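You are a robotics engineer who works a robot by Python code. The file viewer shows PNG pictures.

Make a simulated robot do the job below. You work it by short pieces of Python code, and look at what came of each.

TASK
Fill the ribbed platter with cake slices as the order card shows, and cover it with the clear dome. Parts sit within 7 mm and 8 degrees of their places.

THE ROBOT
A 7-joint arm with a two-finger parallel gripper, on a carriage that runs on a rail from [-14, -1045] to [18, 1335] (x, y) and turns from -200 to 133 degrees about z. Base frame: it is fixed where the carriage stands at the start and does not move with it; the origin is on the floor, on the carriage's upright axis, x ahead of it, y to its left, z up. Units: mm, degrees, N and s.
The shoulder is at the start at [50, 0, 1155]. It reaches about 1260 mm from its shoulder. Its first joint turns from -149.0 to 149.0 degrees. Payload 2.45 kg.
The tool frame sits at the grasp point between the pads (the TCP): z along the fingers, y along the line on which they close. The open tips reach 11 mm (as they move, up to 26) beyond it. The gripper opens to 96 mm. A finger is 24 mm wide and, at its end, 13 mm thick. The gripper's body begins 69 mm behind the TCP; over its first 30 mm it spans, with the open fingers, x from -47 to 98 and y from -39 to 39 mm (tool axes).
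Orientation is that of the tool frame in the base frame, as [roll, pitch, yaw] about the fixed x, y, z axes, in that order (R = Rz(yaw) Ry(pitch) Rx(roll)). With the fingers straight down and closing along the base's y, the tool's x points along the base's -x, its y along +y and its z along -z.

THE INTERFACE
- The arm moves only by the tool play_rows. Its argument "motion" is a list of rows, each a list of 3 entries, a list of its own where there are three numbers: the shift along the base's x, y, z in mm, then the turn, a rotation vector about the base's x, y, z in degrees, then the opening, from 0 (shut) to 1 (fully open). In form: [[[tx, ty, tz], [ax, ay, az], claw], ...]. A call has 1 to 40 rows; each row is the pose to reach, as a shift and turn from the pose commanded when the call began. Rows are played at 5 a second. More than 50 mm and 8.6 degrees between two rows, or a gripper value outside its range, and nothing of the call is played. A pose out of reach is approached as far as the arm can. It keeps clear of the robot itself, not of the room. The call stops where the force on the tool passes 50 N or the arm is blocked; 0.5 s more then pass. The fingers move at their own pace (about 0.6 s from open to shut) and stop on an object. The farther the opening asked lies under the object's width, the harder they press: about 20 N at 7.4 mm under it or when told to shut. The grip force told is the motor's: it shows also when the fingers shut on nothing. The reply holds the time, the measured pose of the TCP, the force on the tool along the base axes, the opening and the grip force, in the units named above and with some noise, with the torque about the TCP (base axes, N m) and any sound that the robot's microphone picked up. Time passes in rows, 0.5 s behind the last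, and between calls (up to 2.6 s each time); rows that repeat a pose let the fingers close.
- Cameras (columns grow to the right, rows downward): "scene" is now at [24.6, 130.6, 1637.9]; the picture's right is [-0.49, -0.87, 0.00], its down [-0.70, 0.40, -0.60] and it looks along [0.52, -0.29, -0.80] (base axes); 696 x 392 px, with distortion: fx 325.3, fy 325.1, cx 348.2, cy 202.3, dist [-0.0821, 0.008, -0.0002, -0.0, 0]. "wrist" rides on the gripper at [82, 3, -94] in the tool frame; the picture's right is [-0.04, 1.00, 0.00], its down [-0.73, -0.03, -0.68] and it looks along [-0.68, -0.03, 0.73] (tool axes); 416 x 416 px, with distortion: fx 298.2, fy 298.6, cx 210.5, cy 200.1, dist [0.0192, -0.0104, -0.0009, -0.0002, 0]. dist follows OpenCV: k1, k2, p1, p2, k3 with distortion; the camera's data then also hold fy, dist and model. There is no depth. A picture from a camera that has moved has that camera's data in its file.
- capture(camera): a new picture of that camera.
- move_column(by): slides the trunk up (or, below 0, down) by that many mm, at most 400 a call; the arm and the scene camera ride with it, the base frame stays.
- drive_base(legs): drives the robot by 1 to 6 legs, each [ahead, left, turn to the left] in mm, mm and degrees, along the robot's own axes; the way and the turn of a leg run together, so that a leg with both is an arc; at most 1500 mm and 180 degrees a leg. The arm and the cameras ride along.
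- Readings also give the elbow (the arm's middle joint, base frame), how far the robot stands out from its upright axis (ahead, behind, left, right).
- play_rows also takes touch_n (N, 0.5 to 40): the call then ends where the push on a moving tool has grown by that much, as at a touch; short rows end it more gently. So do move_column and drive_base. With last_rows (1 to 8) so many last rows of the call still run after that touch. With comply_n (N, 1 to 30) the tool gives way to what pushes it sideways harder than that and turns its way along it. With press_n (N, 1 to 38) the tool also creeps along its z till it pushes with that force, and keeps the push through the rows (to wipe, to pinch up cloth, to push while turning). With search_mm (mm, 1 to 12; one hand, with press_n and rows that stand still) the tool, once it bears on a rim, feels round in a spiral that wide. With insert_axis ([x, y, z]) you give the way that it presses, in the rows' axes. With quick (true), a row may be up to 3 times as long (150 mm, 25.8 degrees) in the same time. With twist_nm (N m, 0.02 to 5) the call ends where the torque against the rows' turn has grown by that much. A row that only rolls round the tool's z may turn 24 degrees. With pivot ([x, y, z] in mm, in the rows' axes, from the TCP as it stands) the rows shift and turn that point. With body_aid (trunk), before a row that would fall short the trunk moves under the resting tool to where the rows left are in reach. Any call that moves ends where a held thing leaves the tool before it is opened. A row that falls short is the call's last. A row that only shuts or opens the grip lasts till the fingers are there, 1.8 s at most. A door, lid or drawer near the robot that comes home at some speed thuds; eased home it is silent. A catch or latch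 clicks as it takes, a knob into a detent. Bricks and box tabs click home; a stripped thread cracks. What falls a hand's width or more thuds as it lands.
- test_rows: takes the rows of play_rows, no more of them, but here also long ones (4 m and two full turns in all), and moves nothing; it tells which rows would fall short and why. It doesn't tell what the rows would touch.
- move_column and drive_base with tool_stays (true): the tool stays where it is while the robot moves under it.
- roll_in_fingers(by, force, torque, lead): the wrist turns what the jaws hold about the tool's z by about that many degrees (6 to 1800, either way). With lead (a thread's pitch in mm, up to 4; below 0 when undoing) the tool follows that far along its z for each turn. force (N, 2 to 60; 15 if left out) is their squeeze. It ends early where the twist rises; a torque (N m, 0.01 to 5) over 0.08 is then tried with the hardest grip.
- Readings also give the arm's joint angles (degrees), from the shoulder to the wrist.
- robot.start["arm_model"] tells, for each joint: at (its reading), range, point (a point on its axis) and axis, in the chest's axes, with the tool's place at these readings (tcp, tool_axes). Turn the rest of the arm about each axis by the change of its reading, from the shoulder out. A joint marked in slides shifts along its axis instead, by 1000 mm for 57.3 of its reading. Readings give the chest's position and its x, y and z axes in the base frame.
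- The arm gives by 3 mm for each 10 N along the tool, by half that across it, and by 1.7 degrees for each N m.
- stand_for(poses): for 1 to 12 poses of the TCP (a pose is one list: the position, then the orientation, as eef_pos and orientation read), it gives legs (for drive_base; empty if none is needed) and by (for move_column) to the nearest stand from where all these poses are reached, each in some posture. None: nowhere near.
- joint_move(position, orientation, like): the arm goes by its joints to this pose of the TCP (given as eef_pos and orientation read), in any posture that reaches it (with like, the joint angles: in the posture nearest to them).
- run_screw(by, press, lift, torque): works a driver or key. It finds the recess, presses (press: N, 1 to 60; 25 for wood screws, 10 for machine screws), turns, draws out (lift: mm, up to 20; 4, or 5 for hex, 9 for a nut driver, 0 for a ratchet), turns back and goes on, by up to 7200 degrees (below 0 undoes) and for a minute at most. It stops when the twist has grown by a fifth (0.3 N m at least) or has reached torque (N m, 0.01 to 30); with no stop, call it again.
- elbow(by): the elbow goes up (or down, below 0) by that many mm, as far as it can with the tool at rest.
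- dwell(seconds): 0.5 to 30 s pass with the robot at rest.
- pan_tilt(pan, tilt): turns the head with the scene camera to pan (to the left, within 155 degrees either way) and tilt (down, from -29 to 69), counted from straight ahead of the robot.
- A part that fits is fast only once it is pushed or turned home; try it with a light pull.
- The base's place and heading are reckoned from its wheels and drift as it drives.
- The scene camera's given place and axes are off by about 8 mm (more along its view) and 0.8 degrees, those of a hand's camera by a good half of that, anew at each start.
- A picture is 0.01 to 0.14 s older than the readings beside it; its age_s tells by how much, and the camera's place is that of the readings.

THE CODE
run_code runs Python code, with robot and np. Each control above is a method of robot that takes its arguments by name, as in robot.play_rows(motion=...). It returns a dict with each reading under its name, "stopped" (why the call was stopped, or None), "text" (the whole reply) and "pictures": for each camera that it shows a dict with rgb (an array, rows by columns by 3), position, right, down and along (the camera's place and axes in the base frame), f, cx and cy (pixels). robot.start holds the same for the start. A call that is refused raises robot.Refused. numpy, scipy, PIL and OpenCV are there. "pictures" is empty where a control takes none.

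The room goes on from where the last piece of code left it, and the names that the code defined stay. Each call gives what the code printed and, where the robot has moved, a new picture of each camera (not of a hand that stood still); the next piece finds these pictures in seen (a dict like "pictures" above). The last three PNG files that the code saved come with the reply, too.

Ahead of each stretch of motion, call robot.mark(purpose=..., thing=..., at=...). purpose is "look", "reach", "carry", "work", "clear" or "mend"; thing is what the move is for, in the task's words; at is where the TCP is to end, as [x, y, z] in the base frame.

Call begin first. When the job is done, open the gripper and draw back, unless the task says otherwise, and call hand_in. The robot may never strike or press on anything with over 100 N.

Request:
begin()

```text
The code runs in /workdir/runs/start0.
time: 0.0
eef_pos: [233.2, -540.9, 1055.6]
orientation: [179.9, 0.0, 179.9]
wrist_force: [0.0, -0.1, -0.3]
moment: [-0.01, 0.0, 0.02]
grip_width: 96.3
grasp_force: 0.0
joint angles: [71.3, 101.5, 4.5, 2.5, 0.0, -101.5, -71.3]
elbow: [203.0, -447.0, 1249.6]
trunk travel left (down, up): [-660.0, 50.0]
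robot x, y, heading: [-5.3, 1.4, -0.1]
stands out: [280.0, 267.0, 1547.0, 1256.0]
chest position: [-0.3, -0.0, 1154.5]
chest axes: [[1.0, 0.0, 0.0], [0.0, 1.0, 0.0], [0.0, 0.0, 1.0]]
head pan, tilt: [-29.5, 53.4]
at 0 s; pictures: scene, wrist
```

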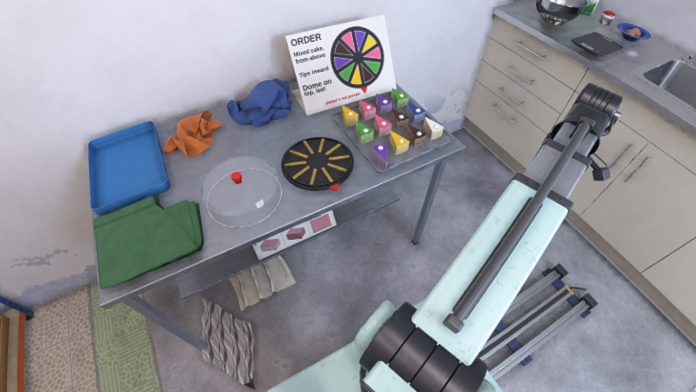

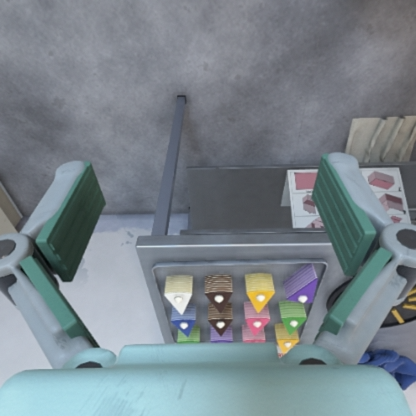

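```python
from PIL import Image
import cv2
s=robot.start
print({k:v for k,v in s.items() if k not in('pictures',)})
for c,p in s['pictures'].items():
    print(c,{k:v for k,v in p.items() if k!='rgb'})
def up(p,box,k,name):
    im=Image.fromarray(p['rgb'] if isinstance(p,dict) else p).crop(box)
    im.resize((im.width*k,im.height*k),Image.BICUBIC).save(name)
up(s['pictures']['scene'],(270,0,470,200),5,'a.png')
up(s['pictures']['wrist'],(120,150,416,400),4,'b.png')
```

```text
{'stopped': None, 'text': 'time: 0.0\neef_pos: [233.2, -540.9, 1055.6]\norientation: [179.9, 0.0, 179.9]\nwrist_force: [0.0, -0.1, -0.3]\nmoment: [-0.01, 0.0, 0.02]\ngrip_width: 96.3\ngrasp_force: 0.0\njoint angles: [71.3, 101.5, 4.5, 2.5, 0.0, -101.5, -71.3]\nelbow: [203.0, -447.0, 1249.6]\ntrunk travel left (down, up): [-660.0, 50.0]\nrobot x, y, heading: [-5.3, 1.4, -0.1]\nstands out: [280.0, 267.0, 1547.0, 1256.0]\nchest position: [-0.3, -0.0, 1154.5]\nchest axes: [[1.0, 0.0, 0.0], [0.0, 1.0, 0.0], [0.0, 0.0, 1.0]]\nhead pan, tilt: [-29.5, 53.4]', 'time': 0.0, 'eef_pos': [233.2, -540.9, 1055.6], 'orientation': [179.9, 0.0, 179.9], 'wrist_force': [0.0, -0.1, -0.3], 'moment': [-0.01, 0.0, 0.02], 'grip_width': 96.3, 'grasp_force': 0.0, 'joint angles': [71.3, 101.5, 4.5, 2.5, 0.0, -101.5, -71.3], 'elbow': [203.0, -447.0, 1249.6], 'trunk travel left (down, up)': [-660.0, 50.0], 'robot x, y, heading': [-5.3, 1.4, -0.1], 'stands out': [280.0, 267.0, 1547.0, 1256.0], 'chest position': [-0.3, -0.0, 1154.5], 'chest axes': [[1.0, 0.0, 0.0], [0.0, 1.0, 0.0], [0.0, 0.0, 1.0]], 'head pan, tilt': [-29.5, 53.4], 'arm_model': {'at': [71.3, 101.53, 4.5, 2.51, 0.0, -101.53, -71.3], 'range': [[-147.0, 147.0], [38.0, 138.0], [0.0, 17.0], [0.0, 17.0], [-164.0, 164.0], [-115.0, 115.0], [-172.0, 172.0]], 'point': [[50.0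, 0.0, -130.0], [50.0, 0.0, 0.0], [181.5, -388.5, 83.6], [201.6, -447.7, 96.4], [201.6, -447.7, 96.4], [233.0, -540.5, 116.4], [233.0, -540.5, 51.4]], 'axis': [[0.0, 0.0, -1.0], [-0.9472, -0.3207, 0.0], [0.3142, -0.9281, 0.1998], [0.3142, -0.9281, 0.1998], [0.3142, -0.9281, 0.1998], [-0.9472, -0.3207, 0.0001], [-0.0001, 0.0, -1.0]], 'slides': [False, False, True, True, False, False, False], 'tcp': [233.0, -540.5, -100.2], 'tool_axes': [[-1.0, 0.0, 0.0001], [0.0, 1.0, 0.0], [-0.0001, 0.0, -1.0]]}}
scene {'position': array([  24.6,  130.6, 1637.9]), 'right': array([-0.4926, -0.8702,  0.    ]), 'down': array([-0.6983,  0.3953, -0.5968]), 'along': array([ 0.5193, -0.294 , -0.8024]), 'f': 325.3, 'cx': 348.2, 'cy': 202.3, 'fy': 325.1, 'dist': array([-0.0821,  0.008 , -0.0002, -0.    ,  0.    ]), 'model': 'radial', 'age_s': 0.018}
wrist {'position': array([ 150. , -538.1, 1148.3]), 'right': array([ 4.090e-02,  9.992e-01, -5.000e-04]), 'down': array([ 0.7336, -0.0297,  0.6789]), 'along': array([ 0.6784, -0.0282, -0.7342]), 'f': 298.2, 'cx': 210.5, 'cy': 200.1, 'fy': 298.6, 'dist': array([ 0.0192, -0.0104, -0.0009, -0.0002,  0.    ]), 'model': 'radial', 'age_s': 0.02}
at 0 s; pictures: a.png, b.png
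```

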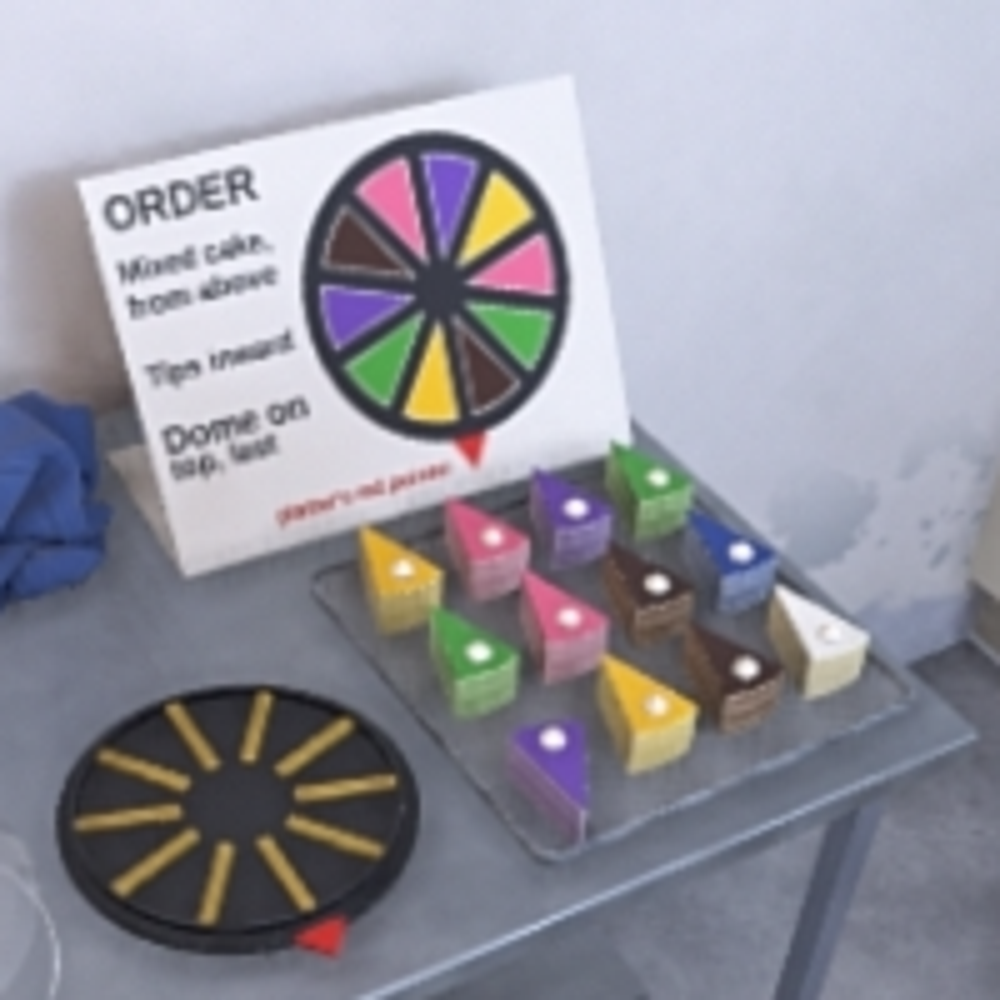

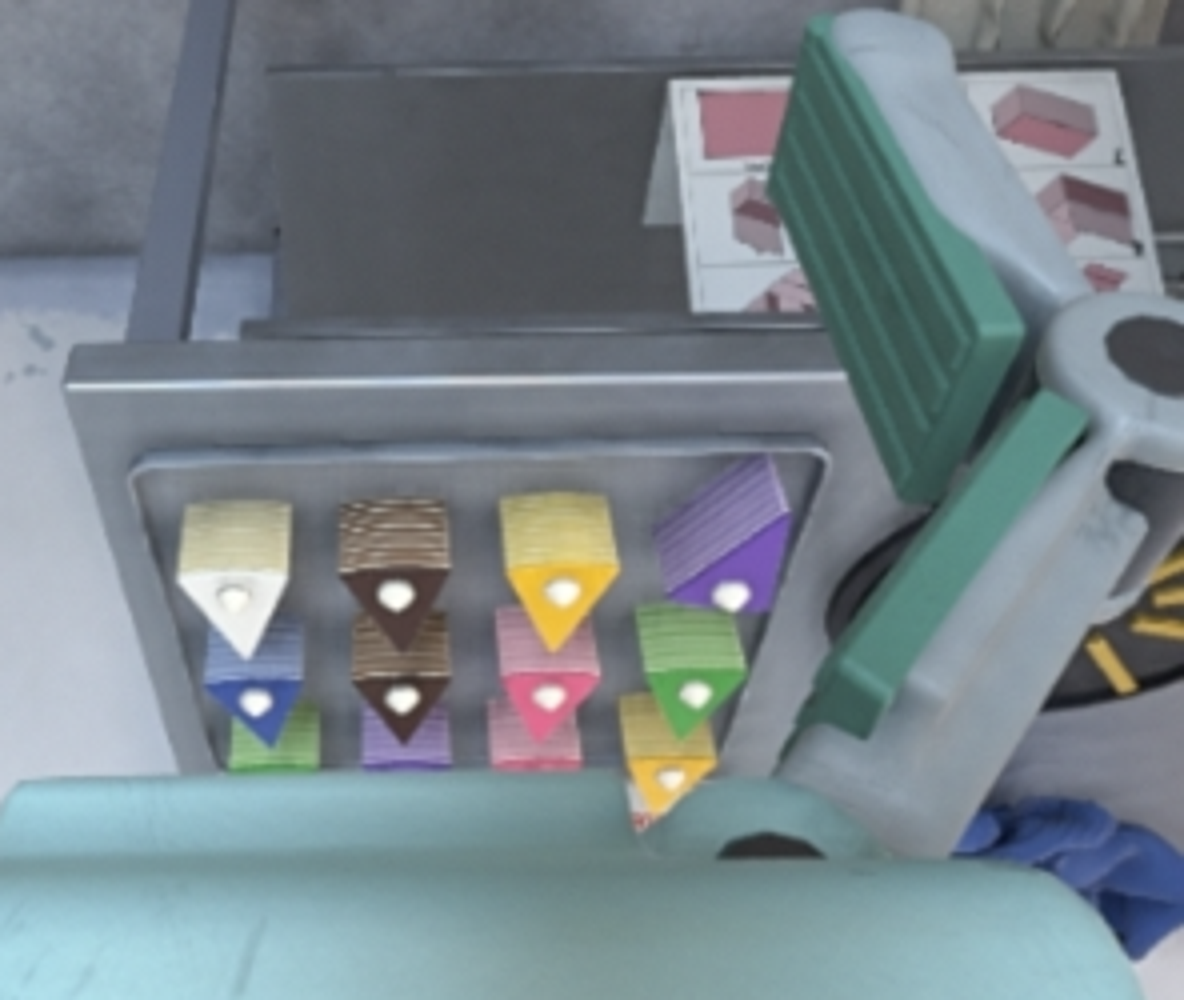

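```python
from scipy.spatial.transform import Rotation as Rot
from scipy.optimize import least_squares
np.set_printoptions(precision=2,suppress=True,linewidth=160)
def KD(p): return np.array([[p['f'],0,p['cx']],[0,p['fy'],p['cy']],[0,0,1.]]),np.array(p['dist'],float)
def RC(p):
    M=np.array([p['right'],p['down'],p['along']],float).T
    U,_,V=np.linalg.svd(M); return U@V
def ray(p,uv):
    K,D=KD(p); n=cv2.undistortPoints(np.array(uv,float).reshape(-1,1,2),K,D).reshape(-1,2)
    d=np.c_[n,np.ones(len(n))]@RC(p).T
    d/=np.linalg.norm(d,axis=1)[:,None]
    return d if np.ndim(uv)>1 else d[0]
def onz(p,uv,z):
    d=ray(p,uv); o=np.array(p['position'])
    return o+d*((z-o[2])/d[...,2])[...,None]
def proj(p,X):
    K,D=KD(p); Y=(np.array(X,float).reshape(-1,3)-p['position'])@RC(p)
    r=cv2.projectPoints(Y.reshape(-1,1,3),np.zeros(3),np.zeros(3),K,D)[0].reshape(-1,2)
    return r if np.ndim(X)>1 else r[0]
def tri(obs):
    A=np.zeros((3,3));b=np.zeros(3);L=[]
    for p,uv in obs:
        d=ray(p,uv);M=np.eye(3)-np.outer(d,d);A+=M;b+=M@p['position'];L.append((M,p['position']))
    X=np.linalg.solve(A,b);return X,[round(float(np.linalg.norm(M@(X-o))),1) for M,o in L]
def avgcap(c,n=6):
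    ps=[robot.capture(camera=c)['pictures'][c] for i in range(n)]
    p=dict(ps[0]);p['rgb']=np.mean([q['rgb'] for q in ps],0).round().astype(np.uint8)
    for k in('position','right','down','along'): p[k]=np.mean([q[k] for q in ps],0)
    return p
S0=avgcap('scene',8);W0=avgcap('wrist',8)
sc=lambda x,y:(270+(x+.5)/5-.5,(y+.5)/5-.5)
wr=lambda x,y:(120+(x+.5)/4-.5,150+(y+.5)/4-.5)
for n,a,b in [('white',(828,630),(233,597)),('brown',(747,667),(396,595)),('yel',(657,705),(563,592)),('pur',(553,739),(731,596)),('blue',(741,552),(256,701)),('brown2',(656,583),(402,698)),('pink',(568,617),(548,696)),('green',(478,652),(695,693)),('yel2',(403,568),(671,777)),('corner',(975,737),(68,385))]:
    print(n,*tri([(S0,sc(*a)),(W0,wr(*b))]))
up(S0,(190,120,370,240),6,'a.png')
up(S0,(325,75,455,180),9,'b.png')
up(S0,(280,10,400,120),9,'c.png')
```

```text
white [ 693.1  -623.87  843.08] [3.1, 3.1]
brown [ 687.49 -542.55  846.28] [3.7, 3.7]
yel [ 686.46 -461.1   846.65] [4.0, 4.0]
pur [ 695.08 -378.24  845.34] [4.3, 4.3]
blue [ 798.42 -622.11  846.02] [4.4, 4.4]
brown2 [ 800.03 -541.44  845.26] [4.1, 4.1]
pink [ 800.23 -460.68  844.98] [4.6, 4.6]
green [ 799.1  -380.54  845.28] [4.4, 4.4]
yel2 [ 908.48 -379.69  846.99] [4.0, 4.0]
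corner [ 585.39 -692.94  792.53] [3.9, 3.9]
at 0 s; pictures: a.png, b.png, c.png
```

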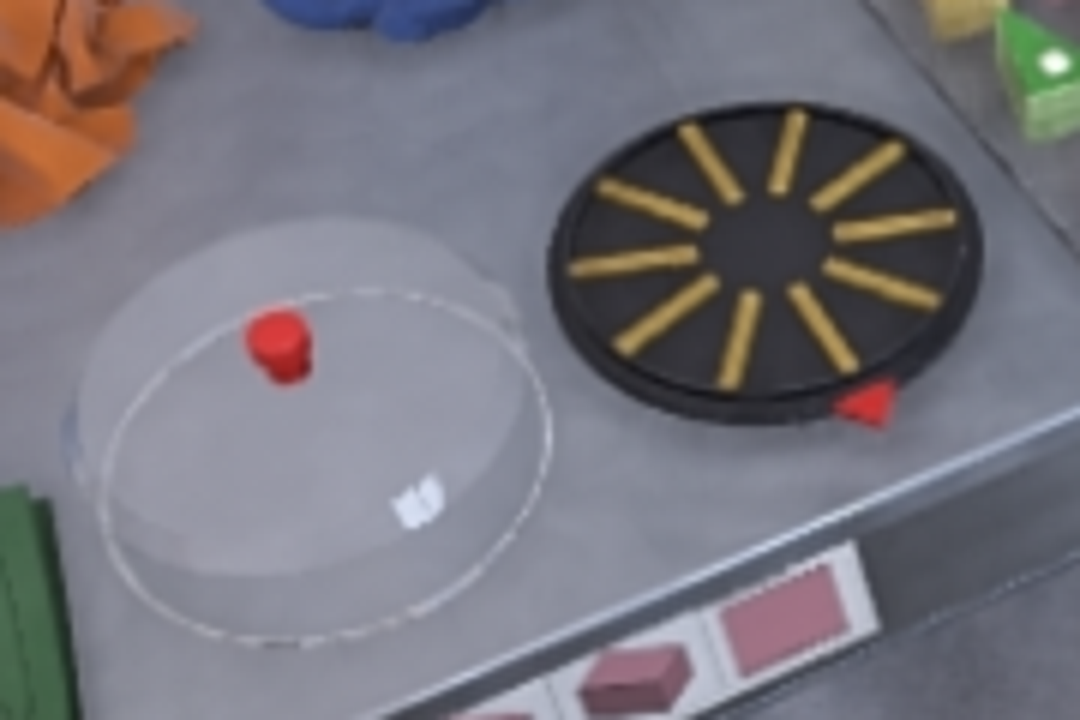

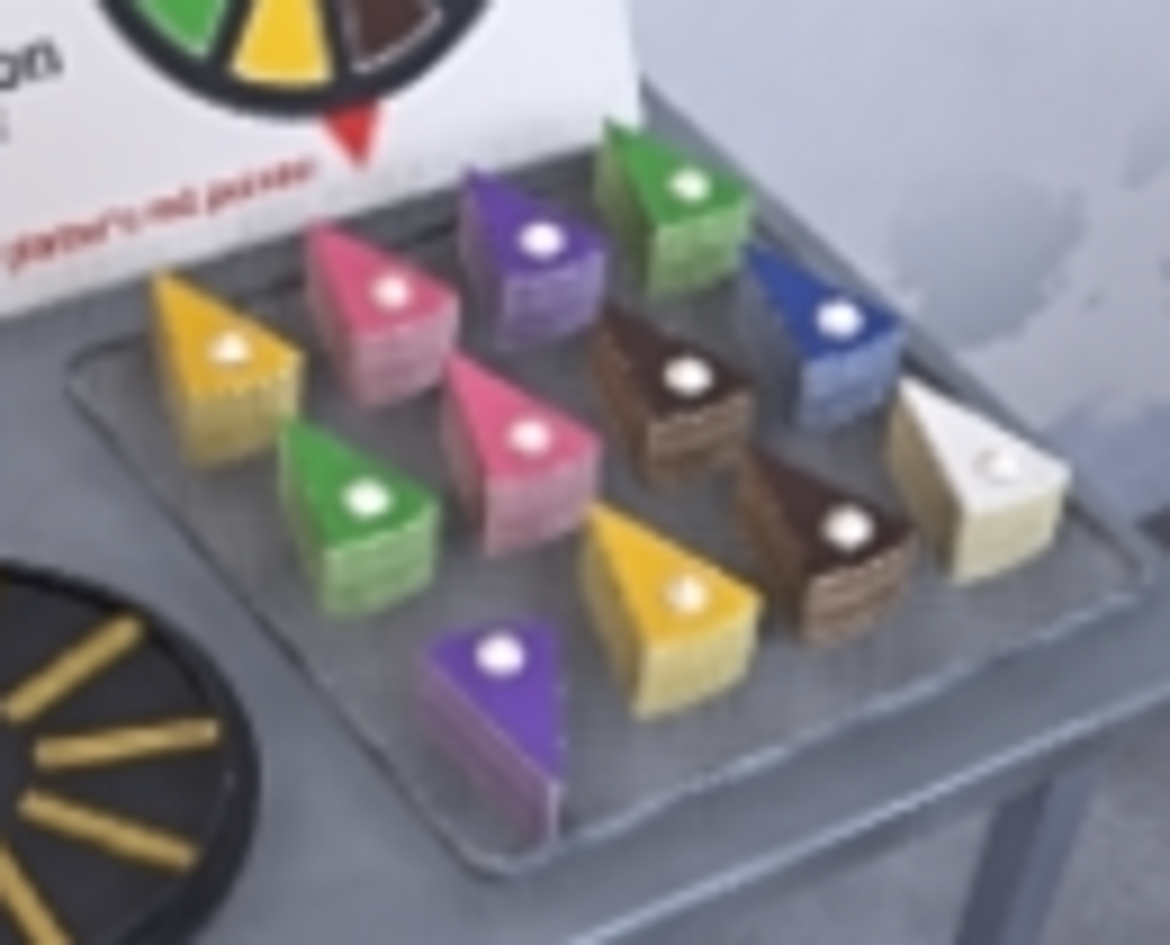

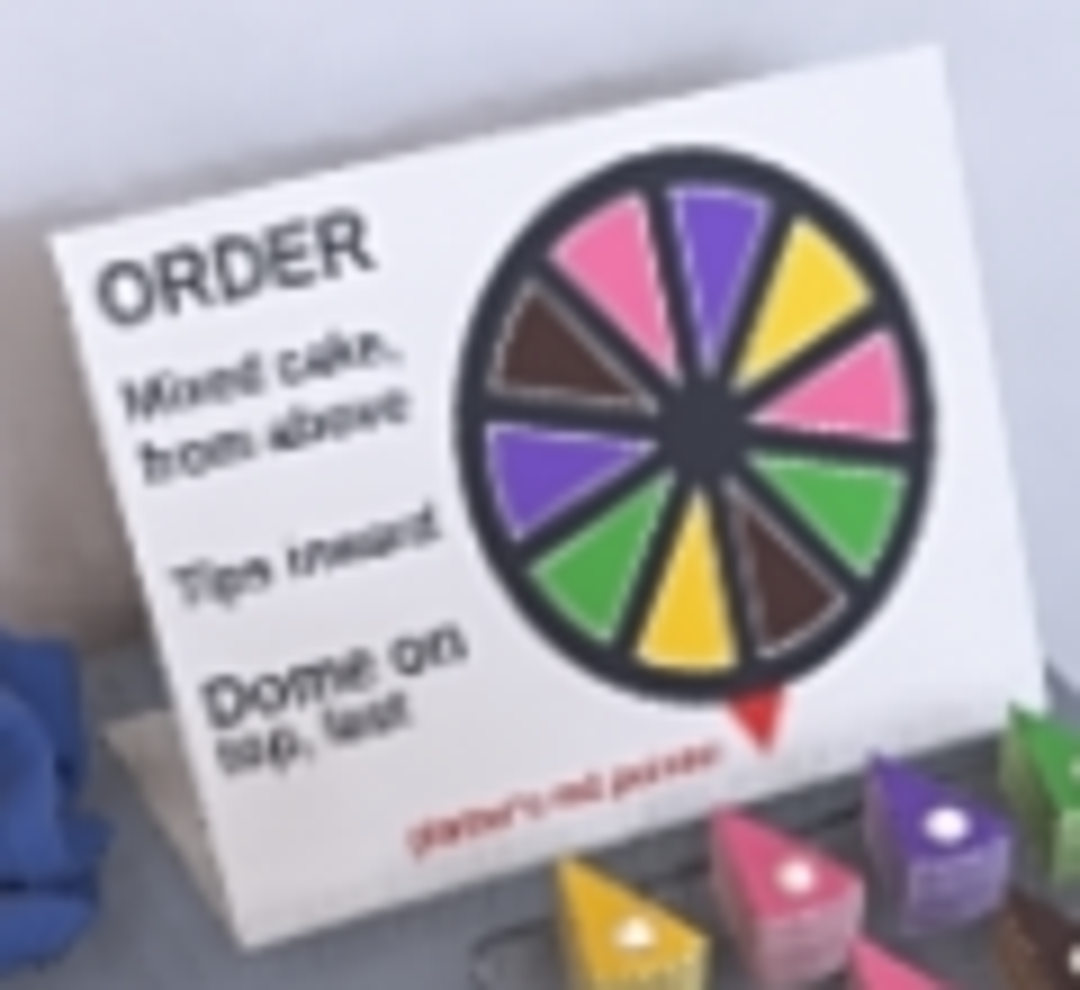

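```python
from PIL import ImageDraw
def topview(p,z,x0,x1,y0,y1,k=2,name=None,grid=50):
    # picture: up = +x, left = +y
    xs=np.arange(x1,x0,-1/k);ys=np.arange(y1,y0,-1/k)
    X,Y=np.meshgrid(xs,ys,indexing='ij')
    uv=proj(p,np.c_[X.ravel(),Y.ravel(),np.full(X.size,z)]).astype(np.float32).reshape(*X.shape,2)
    im=Image.fromarray(cv2.remap(p['rgb'],uv[...,0],uv[...,1],cv2.INTER_CUBIC))
    d=ImageDraw.Draw(im)
    if grid:
      for x in range(int(np.ceil(x0/grid))*grid,int(x1),grid):
        for y in range(int(np.ceil(y0/grid))*grid,int(y1),grid):
            u,v=(y1-y)*k,(x1-x)*k; d.line([u-3,v,u+3,v],fill='cyan');d.line([u,v-3,u,v+3],fill='cyan')
        d.text((0,(x1-x)*k),str(x),fill='red')
      for y in range(int(np.ceil(y0/grid))*grid,int(y1),grid): d.text(((y1-y)*k,0),str(y),fill='red')
    if name: im.save(name)
    return im
topview(S0,838,600,1020,-700,-300,2.5,'a.png')
topview(S0,810,560,900,-340,250,2,'b.png')
topview(W0,838,600,1020,-700,-300,2.5,'c.png')
f=lambda x,y:(190+(x+.5)/6-.5,120+(y+.5)/6-.5)
for z in(792,805,815):
    o=onz(S0,[f(*q) for q in[(851,371),(940,303),(954,215),(903,145),(797,111),(686,124),(599,185),(570,269),(619,351),(729,389)]],z)
    i=onz(S0,[f(*q) for q in[(795,286),(826,264),(834,234),(815,207),(778,193),(738,201),(708,221),(697,253),(716,279),(750,292)]],z)
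    c=o.mean(0);print(z,c,i.mean(0),np.linalg.norm(o-c,axis=1),np.linalg.norm(i-c,axis=1),np.degrees(np.arctan2(*(o-c)[:,1::-1].T)))
```

```text
792 [ 792.78 -175.57  792.  ] [ 792.1  -175.79  792.  ] [115.41 116.26 115.59 116.94 116.08 117.76 116.14 116.83 116.87 115.56] [41.09 41.62 41.73 41.11 41.82 39.24 39.66 41.09 40.65 41.21] [ 178.86 -144.74 -108.34  -73.72  -36.26   -1.05   35.55   71.26  108.09  143.74]
805 [ 780.98 -170.86  805.  ] [ 780.3  -171.08  805.  ] [113.63 114.47 113.81 115.14 114.3  115.95 114.35 115.03 115.08 113.79] [40.46 40.98 41.09 40.48 41.18 38.64 39.05 40.46 40.02 40.57] [ 178.86 -144.74 -108.34  -73.72  -36.26   -1.05   35.55   71.26  108.09  143.74]
815 [ 771.89 -167.25  815.  ] [ 771.23 -167.46  815.  ] [112.27 113.1  112.44 113.76 112.93 114.56 112.98 113.65 113.69 112.42] [39.98 40.49 40.6  39.99 40.69 38.17 38.58 39.97 39.54 40.09] [ 178.86 -144.74 -108.34  -73.72  -36.26   -1.05   35.55   71.26  108.09  143.74]
at 0 s; pictures: a.png, b.png, c.png
```

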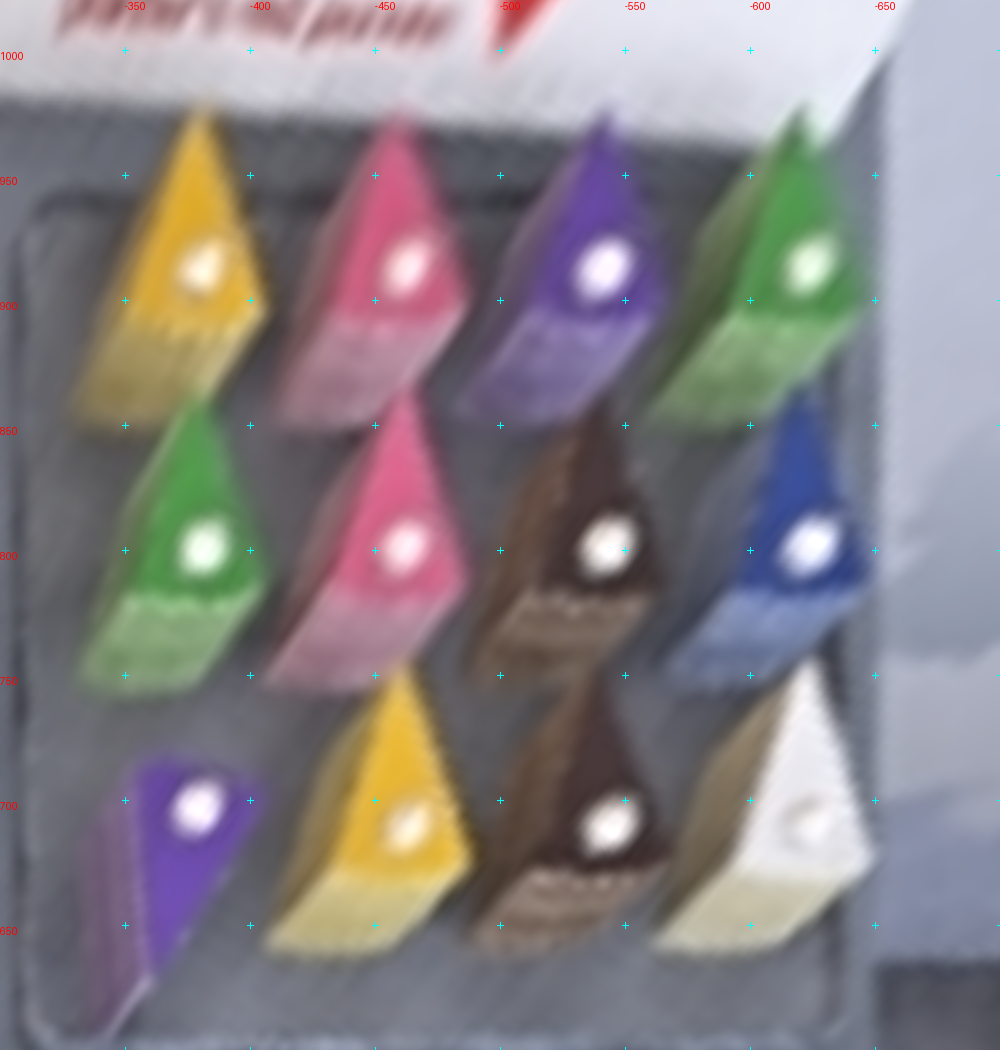

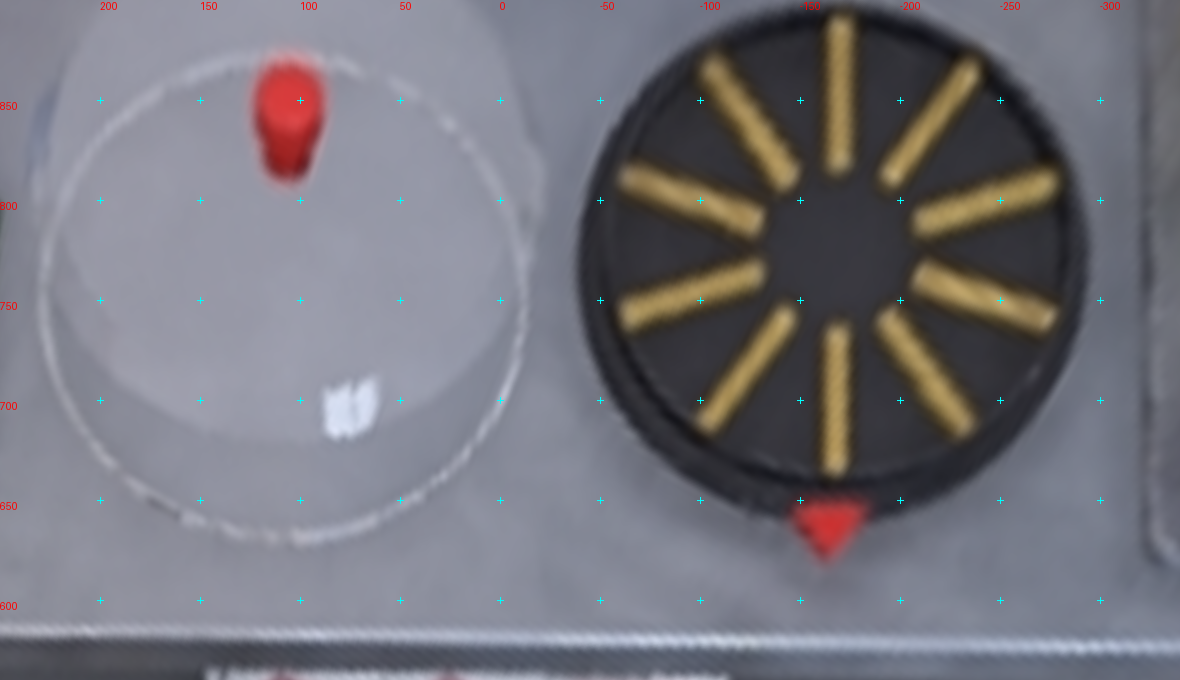

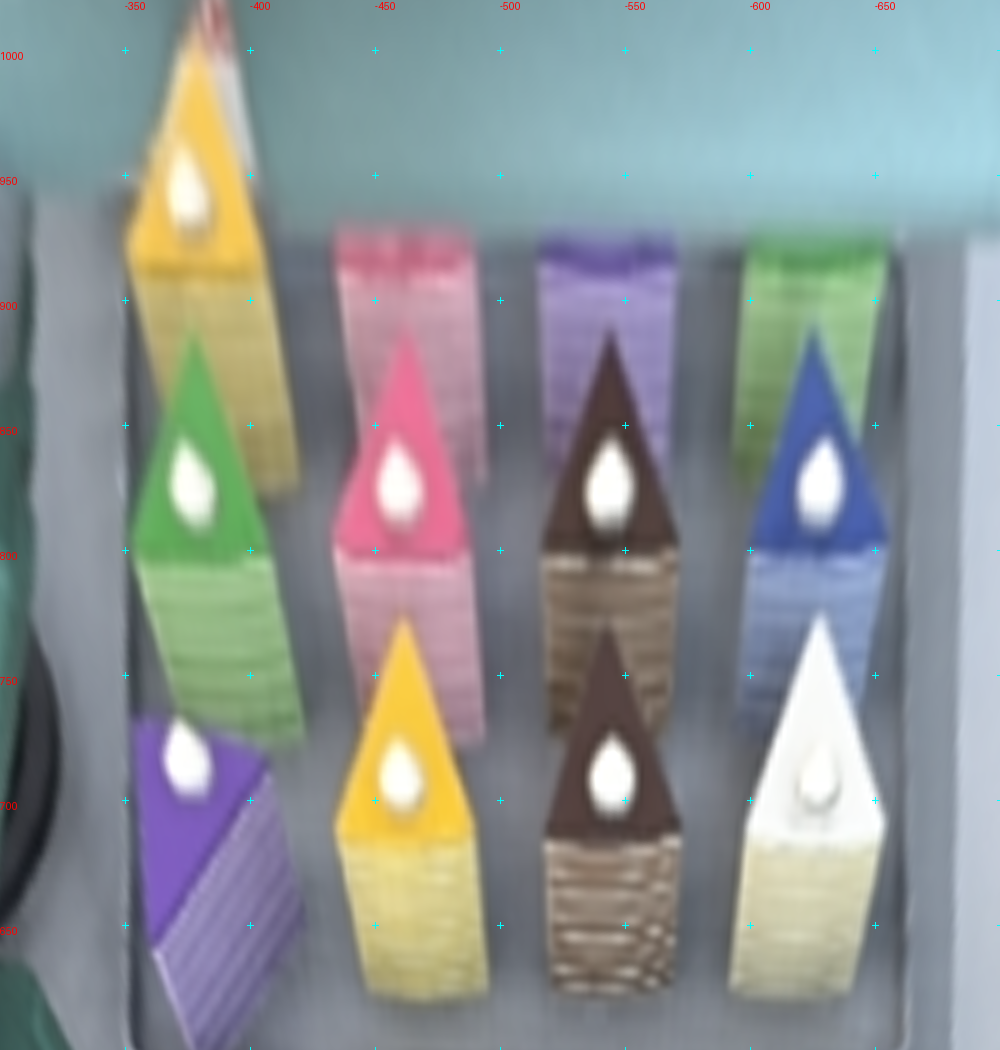

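```python
print('counter foot',onz(S0,[(465,127),(530,180),(690,320)],0))
print('stool',onz(S0,[(560,270),(585,305),(490,375)],40))
print('card foot',onz(S0,[(280+245/9,10+948/9),(280+1045/9,10+725/9)],792))
print(robot.stand_for(poses=[[935,-622,825,180,0,90],[935,-622,900,180,0,90],[765,108,890,180,0,180],[690,-380,825,180,0,90],[780,-170,1000,180,0,180]]))
up(W0,(0,130,416,416),3,'a.png')
```

```text
counter foot [[ 1271.23 -1611.44     0.  ]
 [  639.92 -1638.78     0.  ]
 [ -516.2  -1685.94     0.  ]]
stool [[   82.65 -1238.14    40.  ]
 [ -123.75 -1195.79    40.  ]
 [ -103.73  -532.96    40.  ]]
card foot [[1039.66 -251.83  792.  ]
 [1003.84 -667.18  792.  ]]
{'stopped': None, 'text': 'legs: [[-4.1, -309.9, 0.0]]\nby: 0.0', 'legs': [[-4.1, -309.9, 0.0]], 'by': 0.0, 'pictures': {}}
at 0 s; pictures: scene, wrist, a.png
```

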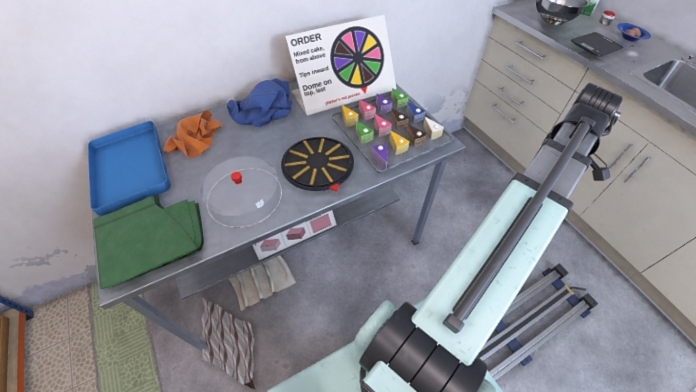

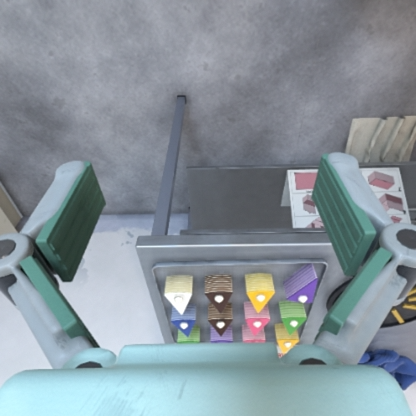

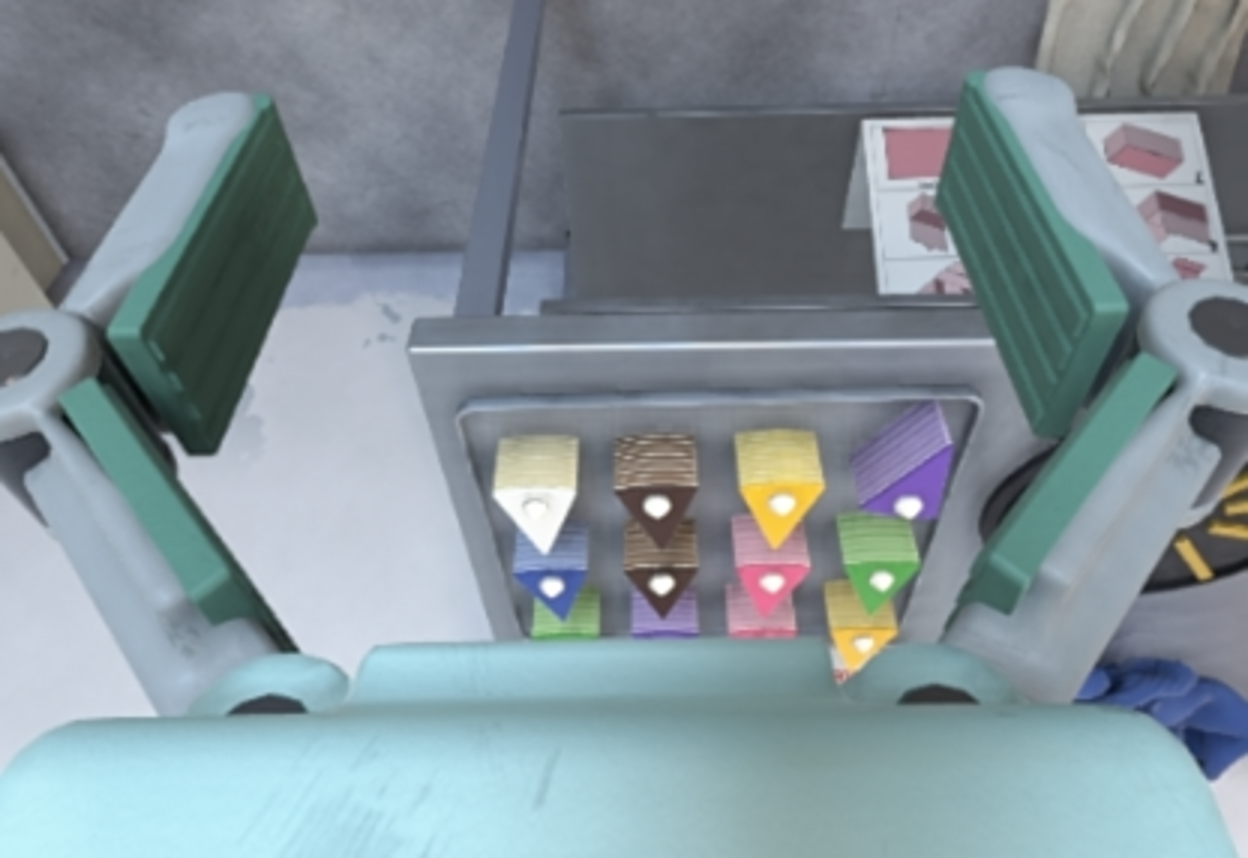

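```python
def RT(r): return Rot.from_euler('xyz',r['orientation'],degrees=True).as_matrix()
def wcap(n=6):
    rs=[robot.capture(camera='wrist') for i in range(n)]
    ps=[r['pictures']['wrist'] for r in rs]
    p=dict(ps[0]);p['rgb']=np.mean([q['rgb'] for q in ps],0).round().astype(np.uint8)
    for k in('position','right','down','along'): p[k]=np.mean([q[k] for q in ps],0)
    return p,rs
p,rs=wcap(3)
print(rs[0]['text']);print([r['pictures']['wrist']['position'] for r in rs])
R0=RT(s);t0=np.array(s['eef_pos'])
ct=R0.T@(W0['position']-t0);Rct=R0.T@RC(W0);print(ct,Rct)
g=lambda x,y:((x+.5)/3-.5,130+(y+.5)/3-.5)
for y,pts in((-48.15,[(272,96),(317,221),(216,453),(128,338)]),(48.15,[(968,74),(936,201),(1039,434),(1100,312)])):
    d=ray(W0,[g(*q) for q in pts])@R0
    print(ct+d*((y-ct[1])/d[:,1])[:,None])
robot.mark(purpose='reach',thing='cake slices on the tray',at=[229,-851,1056])
r=robot.drive_base(legs=[[-4.1,-309.9,0]]);print(r['text'])
```

```text
taken
[array([ 150. , -538.1, 1148.3]), array([ 150. , -538.1, 1148.3]), array([ 150. , -538.1, 1148.3])]
[ 83.2    2.82 -92.7 ] [[-0.04 -0.73 -0.68]
 [ 1.   -0.03 -0.03]
 [ 0.   -0.68  0.73]]
[[ 15.17 -48.15   5.43]
 [ -6.98 -48.15   4.64]
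 [ -4.43 -48.15 -36.44]
 [ 17.85 -48.15 -37.9 ]]
[[  7.85  48.15  16.07]
 [-16.59  48.15  15.76]
 [-12.16  48.15 -31.13]
 [ 10.75  48.15 -31.55]]
time: 2.3
eef_pos: [227.4, -854.5, 1055.0]
orientation: [180.0, 0.0, 179.9]
wrist_force: [-1.4, 0.1, 0.7]
moment: [-0.01, -0.01, -0.03]
grip_width: 96.3
grasp_force: 0.1
joint angles: [71.3, 101.5, 4.5, 2.5, 0.0, -101.5, -71.3]
elbow: [195.3, -759.9, 1250.6]
trunk travel left (down, up): [-660.0, 50.0]
robot x, y, heading: [-3.0, -308.0, 0.1]
stands out: [280.0, 267.0, 1859.0, 943.0]
chest position: [-4.6, -312.5, 1154.7]
chest axes: [[1.0, -0.0029, 0.0001], [0.0029, 1.0, 0.0002], [-0.0001, -0.0002, 1.0]]
head pan, tilt: [-29.5, 53.4]
at 2 s; pictures: scene, wrist
```

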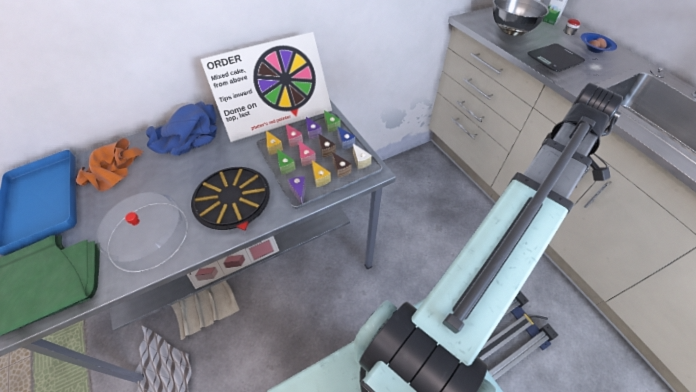

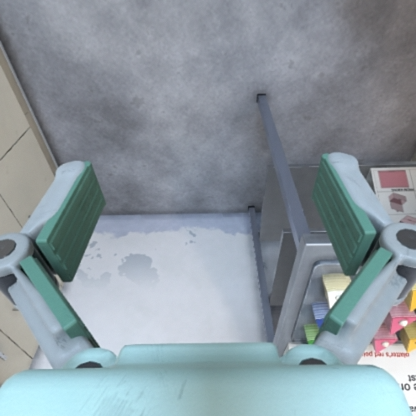

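```python
S1=avgcap('scene',8)
last=r
def psi_of(r): return (r['orientation'][2]-180+180)%360-180
def Rpsi(psi): return Rot.from_euler('xyz',[180,0,180+psi],degrees=True)
def path_rows(wps,grip,v=200,w=36,acc=500,blend=30,vend=None,start=None):
    """wps: list of (x,y,z,psi); flowing path with rounded corners and eased ends"""
    st=start or last
    p0=np.r_[st['eef_pos'],psi_of(st)]
    P=np.array([p0]+[list(q) for q in wps],float)
    sc_=np.array([1,1,1,v/w])
    dist=lambda a,b:max(np.linalg.norm((b-a)[:3]),abs(b[3]-a[3])*v/w)
    pts=[P[0]]
    for i in range(1,len(P)-1):
        la,lb=dist(P[i-1],P[i]),dist(P[i],P[i+1])
        a=P[i]+(P[i-1]-P[i])*min(blend/la,.5);b=P[i]+(P[i+1]-P[i])*min(blend/lb,.5)
        for t in np.linspace(0,1,12): pts.append((1-t)**2*a+2*t*(1-t)*P[i]+t*t*b)
    pts.append(P[-1]);pts=np.array(pts)
    ss=np.r_[0,np.cumsum([dist(a,b) for a,b in zip(pts[:-1],pts[1:])])];L=ss[-1]
    vm=min(v,np.sqrt(acc*L));T=L/vm+vm/acc;n=max(1,int(np.ceil(T/.2)))
    t=np.arange(1,n+1)/n*T;ta=vm/acc
    sv=np.where(t<ta,.5*acc*t*t,np.where(t>T-ta,L-.5*acc*(T-t)**2,vm*(t-ta/2)))
    Q=np.array([np.interp(sv,ss,pts[:,k]) for k in range(4)]).T
    g0,g1=(grip if np.ndim(grip) else (grip,grip))
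    return [[(q[:3]-p0[:3]).round(2).tolist(),[0,0,round(float(q[3]-p0[3]),2)],float(g1 if i>=min(n-1,4) else g0)] for i,q in enumerate(Q)]
def show(r): print('t',r['time'],'pos',r['eef_pos'],'ori',r['orientation'],'psi',round(psi_of(r),1),'F',r['wrist_force'],'M',r['moment'],'w',r['grip_width'],'gf',r['grasp_force'],'stop',r['stopped'],[l for l in r['text'].split('\n') if any(k in l.lower() for k in('sound','heard','short','thud','click','mean','touch'))])
def play(rows,**kw):
    global last
    last=robot.play_rows(motion=rows,**kw);show(last);return last
VIEWS=[]
def view(tag,n=5):
    p,_=wcap(n);p['tag']=tag;p['tcp']=np.array(last['eef_pos']);p['Rt']=RT(last);p['w']=last['grip_width'];VIEWS.append(p);return p
rows=path_rows([(700,-610,945,90)],1,v=220)
print(len(rows),robot.test_rows(motion=rows)['text'])
robot.mark(purpose='reach',thing='brown cake slice',at=[707,-542,830])
play(rows);V=view('in0')
up(V,(0,0,416,416),3,'a.png')
print(last['text'])
```

```text
15 every row is in reach
t 5.8 pos [699.0, -609.7, 944.6] ori [-179.9, -0.3, -90.1] psi 89.9 F [0.0, 0.2, -0.5] M [0.01, 0.02, 0.01] w 96.3 gf 0.1 stop None []
time: 5.8
eef_pos: [699.0, -609.7, 944.6]
orientation: [-179.9, -0.3, -90.1]
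wrist_force: [0.0, 0.2, -0.5]
moment: [0.01, 0.02, 0.01]
grip_width: 96.3
grasp_force: 0.1
joint angles: [24.1, 90.5, 8.2, 6.5, -0.3, -90.4, -114.2]
elbow: [606.9, -564.5, 1160.7]
joints allow a turn about the tool's z of: [280.0, -50.0]
trunk travel left (down, up): [-660.0, 50.0]
robot x, y, heading: [-4.8, -315.3, 0.1]
stands out: [774.0, 267.0, 1860.0, 943.0]
chest position: [-4.5, -313.0, 1154.7]
chest axes: [[1.0, -0.0029, 0.0], [0.0029, 1.0, 0.0], [0.0, 0.0, 1.0]]
head pan, tilt: [-29.5, 53.4]
at 6 s; pictures: scene, wrist, a.png
```

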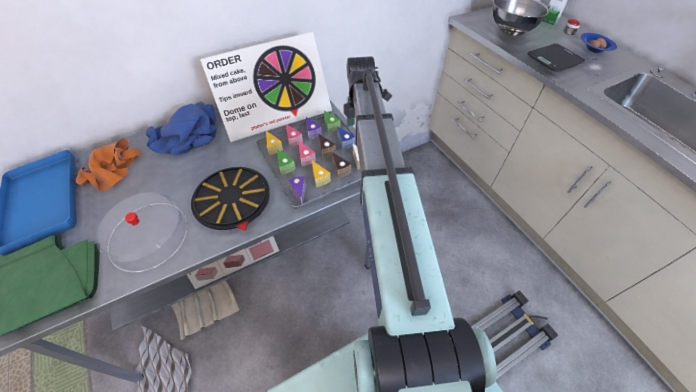

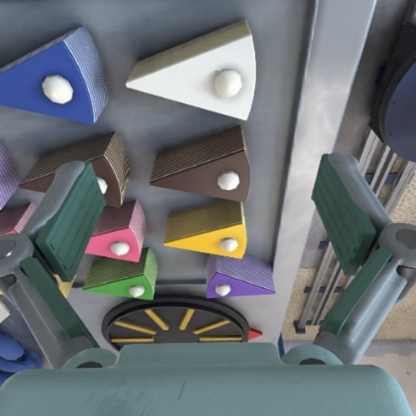

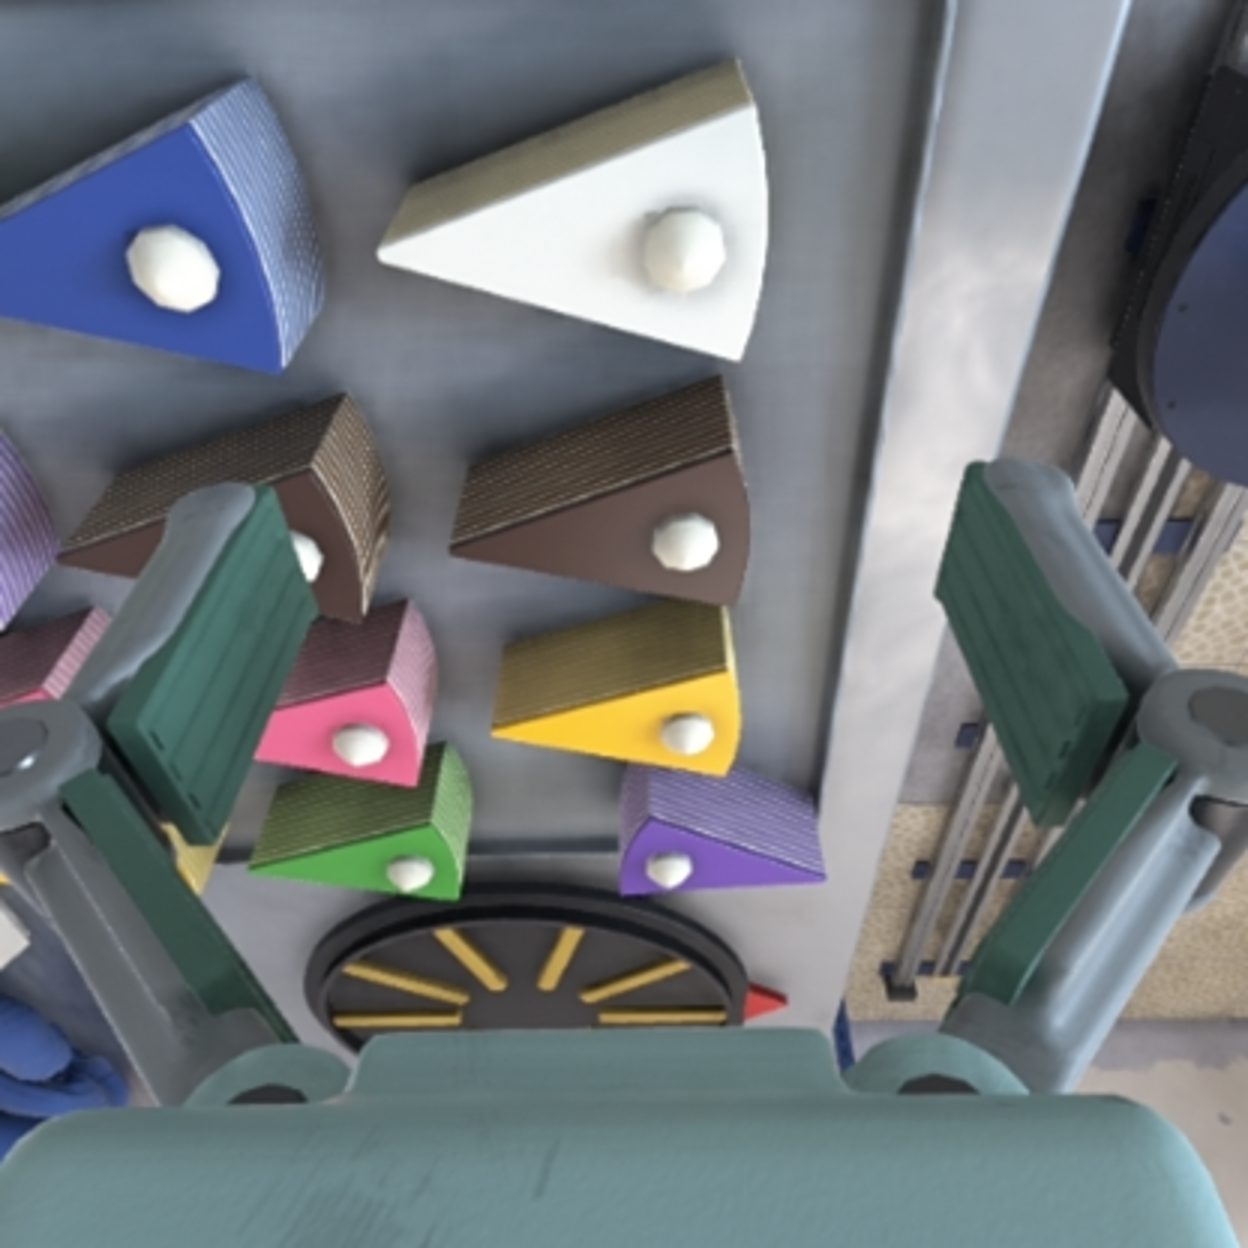

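```python
h=lambda x,y:((x+.5)/3-.5,(y+.5)/3-.5)
W0['tag']='w0'
ctA=V['Rt'].T@(V['position']-V['tcp']);RctA=V['Rt'].T@RC(V)
print(ct,ctA,np.degrees(Rot.from_matrix(RctA@Rct.T).as_rotvec()))
PADS=np.array([g(*q) for q in [(272,96),(317,221),(216,453),(128,338),(968,74),(936,201),(1039,434),(1100,312)]])
def corr(p,e):
    # e: offset (camera axes, mm), turn (camera axes, deg)
    R=RC(p);q=dict(p);q['position']=p['position']+R@e[:3];R2=R@Rot.from_rotvec(np.radians(e[3:6])).as_matrix()
    q['right'],q['down'],q['along']=R2.T;return q
CT=dict(V);CT['position']=(ct+ctA)/2;CT['right'],CT['down'],CT['along']=((Rct+RctA)/2).T
def padres(e,hw,z0,z1,w=96.3):
    X=np.array([[a*hw,sg*w/2,z] for sg in(-1,1) for a,z in((1,z0),(-1,z0),(-1,z1),(1,z1))])
    return (proj(corr(CT,e),X)-PADS).ravel()
o=least_squares(lambda x:np.r_[padres(x[:6],*x[6:])/.7,x[:3]/3,x[3:6]/.3,(x[7]-11)/1],[0]*6+[11.5,11,-35])
print(o.x,o.fun);E=o.x[:6];print('cam in tool',corr(CT,E)['position'])
for e in (np.zeros(6),E):
  for n,a,b in [('wtip',(378,256),(247,659)),('wc1',(755,103),(177,573)),('wc2',(740,360),(291,571)),('btip',(449,549),(402,653)),('bc1',(738,447),(339,570)),('bc2',(735,605),(452,567)),('ytip',(492,733),(554,653)),('yc1',(732,667),(505,568)),('yc2',(726,774),(621,565)),('gtip',(249,868),(683,741)),('ptip',(826,878),(791,509)),('wb1',(738,59),(186,503)),('bb1',(720,376),(341,502))]:
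    print(n,*tri([(corr(V,e),h(*a)),(corr(W0,e),wr(*b))]))
topview(corr(V,E),843,620,880,-680,-330,3,'a.png',grid=20)
```

```text
[ 83.2    2.82 -92.7 ] [ 83.     3.69 -94.87] [-0.26 -0.07  0.18]
[  2.11   0.93   3.86   0.87  -0.06  -0.    11.15  10.76 -31.95] [-2.96  0.11 -2.57 -2.2  -0.59  2.75  4.55 -0.79  2.38 -0.95  2.58 -1.81 -1.26  2.8  -2.47 -0.67  0.7   0.31  1.29  2.9  -0.19 -0.01 -0.24]
cam in tool [ 79.72   5.22 -91.58]
wtip [ 750.89 -622.24  850.78] [2.2, 2.2]
wc1 [ 672.29 -647.23  845.57] [3.1, 3.1]
wc2 [ 673.33 -592.73  845.57] [2.5, 2.5]
btip [ 751.1  -541.34  849.23] [1.8, 1.8]
bc1 [ 672.96 -569.37  846.1 ] [2.6, 2.6]
bc2 [ 672.04 -515.21  846.45] [2.4, 2.4]
ytip [ 751.34 -462.58  850.08] [1.0, 1.0]
yc1 [ 672.25 -489.94  847.51] [2.3, 2.3]
yc2 [ 672.67 -434.58  847.02] [2.3, 2.3]
gtip [ 860.58 -381.15  849.28] [0.1, 0.1]
ptip [ 630.15 -361.94  845.66] [2.6, 2.6]
wb1 [ 672.12 -646.89  806.5 ] [3.4, 3.4]
bb1 [ 674.51 -568.57  807.24] [3.1, 3.1]
wtip [ 750.92 -619.92  839.43] [3.3, 3.3]
wc1 [ 669.66 -645.33  836.22] [3.1, 3.1]
wc2 [ 670.7  -590.37  836.62] [3.2, 3.2]
btip [ 749.99 -538.62  839.21] [3.5, 3.5]
bc1 [ 670.33 -566.96  837.35] [3.5, 3.5]
bc2 [ 669.51 -512.9   837.97] [3.5, 3.5]
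ytip [ 749.71 -460.19  840.59] [2.8, 2.8]
yc1 [ 669.78 -487.73  839.08] [3.5, 3.5]
yc2 [ 670.36 -432.64  838.51] [3.3, 3.3]
gtip [ 859.69 -378.87  838.51] [2.2, 2.2]
ptip [ 628.   -360.45  837.27] [3.1, 3.1]
wb1 [ 669.65 -645.46  796.63] [3.1, 3.1]
bb1 [ 672.05 -566.47  797.81] [3.6, 3.6]
at 6 s; pictures: a.png
```

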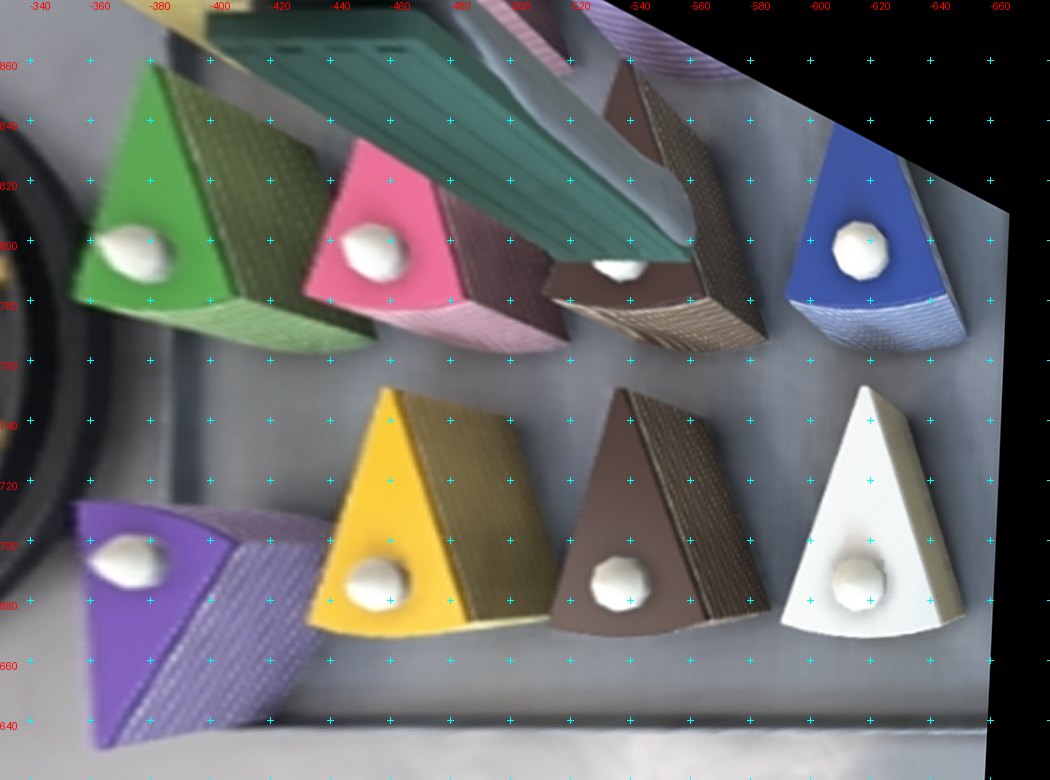

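```python
play(path_rows([(708,-540,905,90),(708,-540,878,90)],1,v=150));V1=view('h0')
up(V1,(0,0,416,416),3,'a.png')
print(V1['Rt'].T@(V1['position']-V1['tcp']),V1['position'],RC(V1))
up(V1,(20,150,130,295),7,'b.png');up(V1,(295,140,405,285),7,'c.png')
```

```text
t 7.3 pos [708.3, -539.4, 877.7] ori [180.0, -0.3, -90.3] psi 89.7 F [0.2, 0.8, -0.9] M [0.03, 0.0, -0.05] w 96.3 gf 0.0 stop None []
[ 84.92   4.26 -94.96] [ 703.6 -623.8  973.1] [[-1.    0.03  0.03]
 [ 0.04  0.74  0.67]
 [-0.    0.67 -0.74]]
at 7 s; pictures: scene, wrist, a.png, b.png, c.png
```

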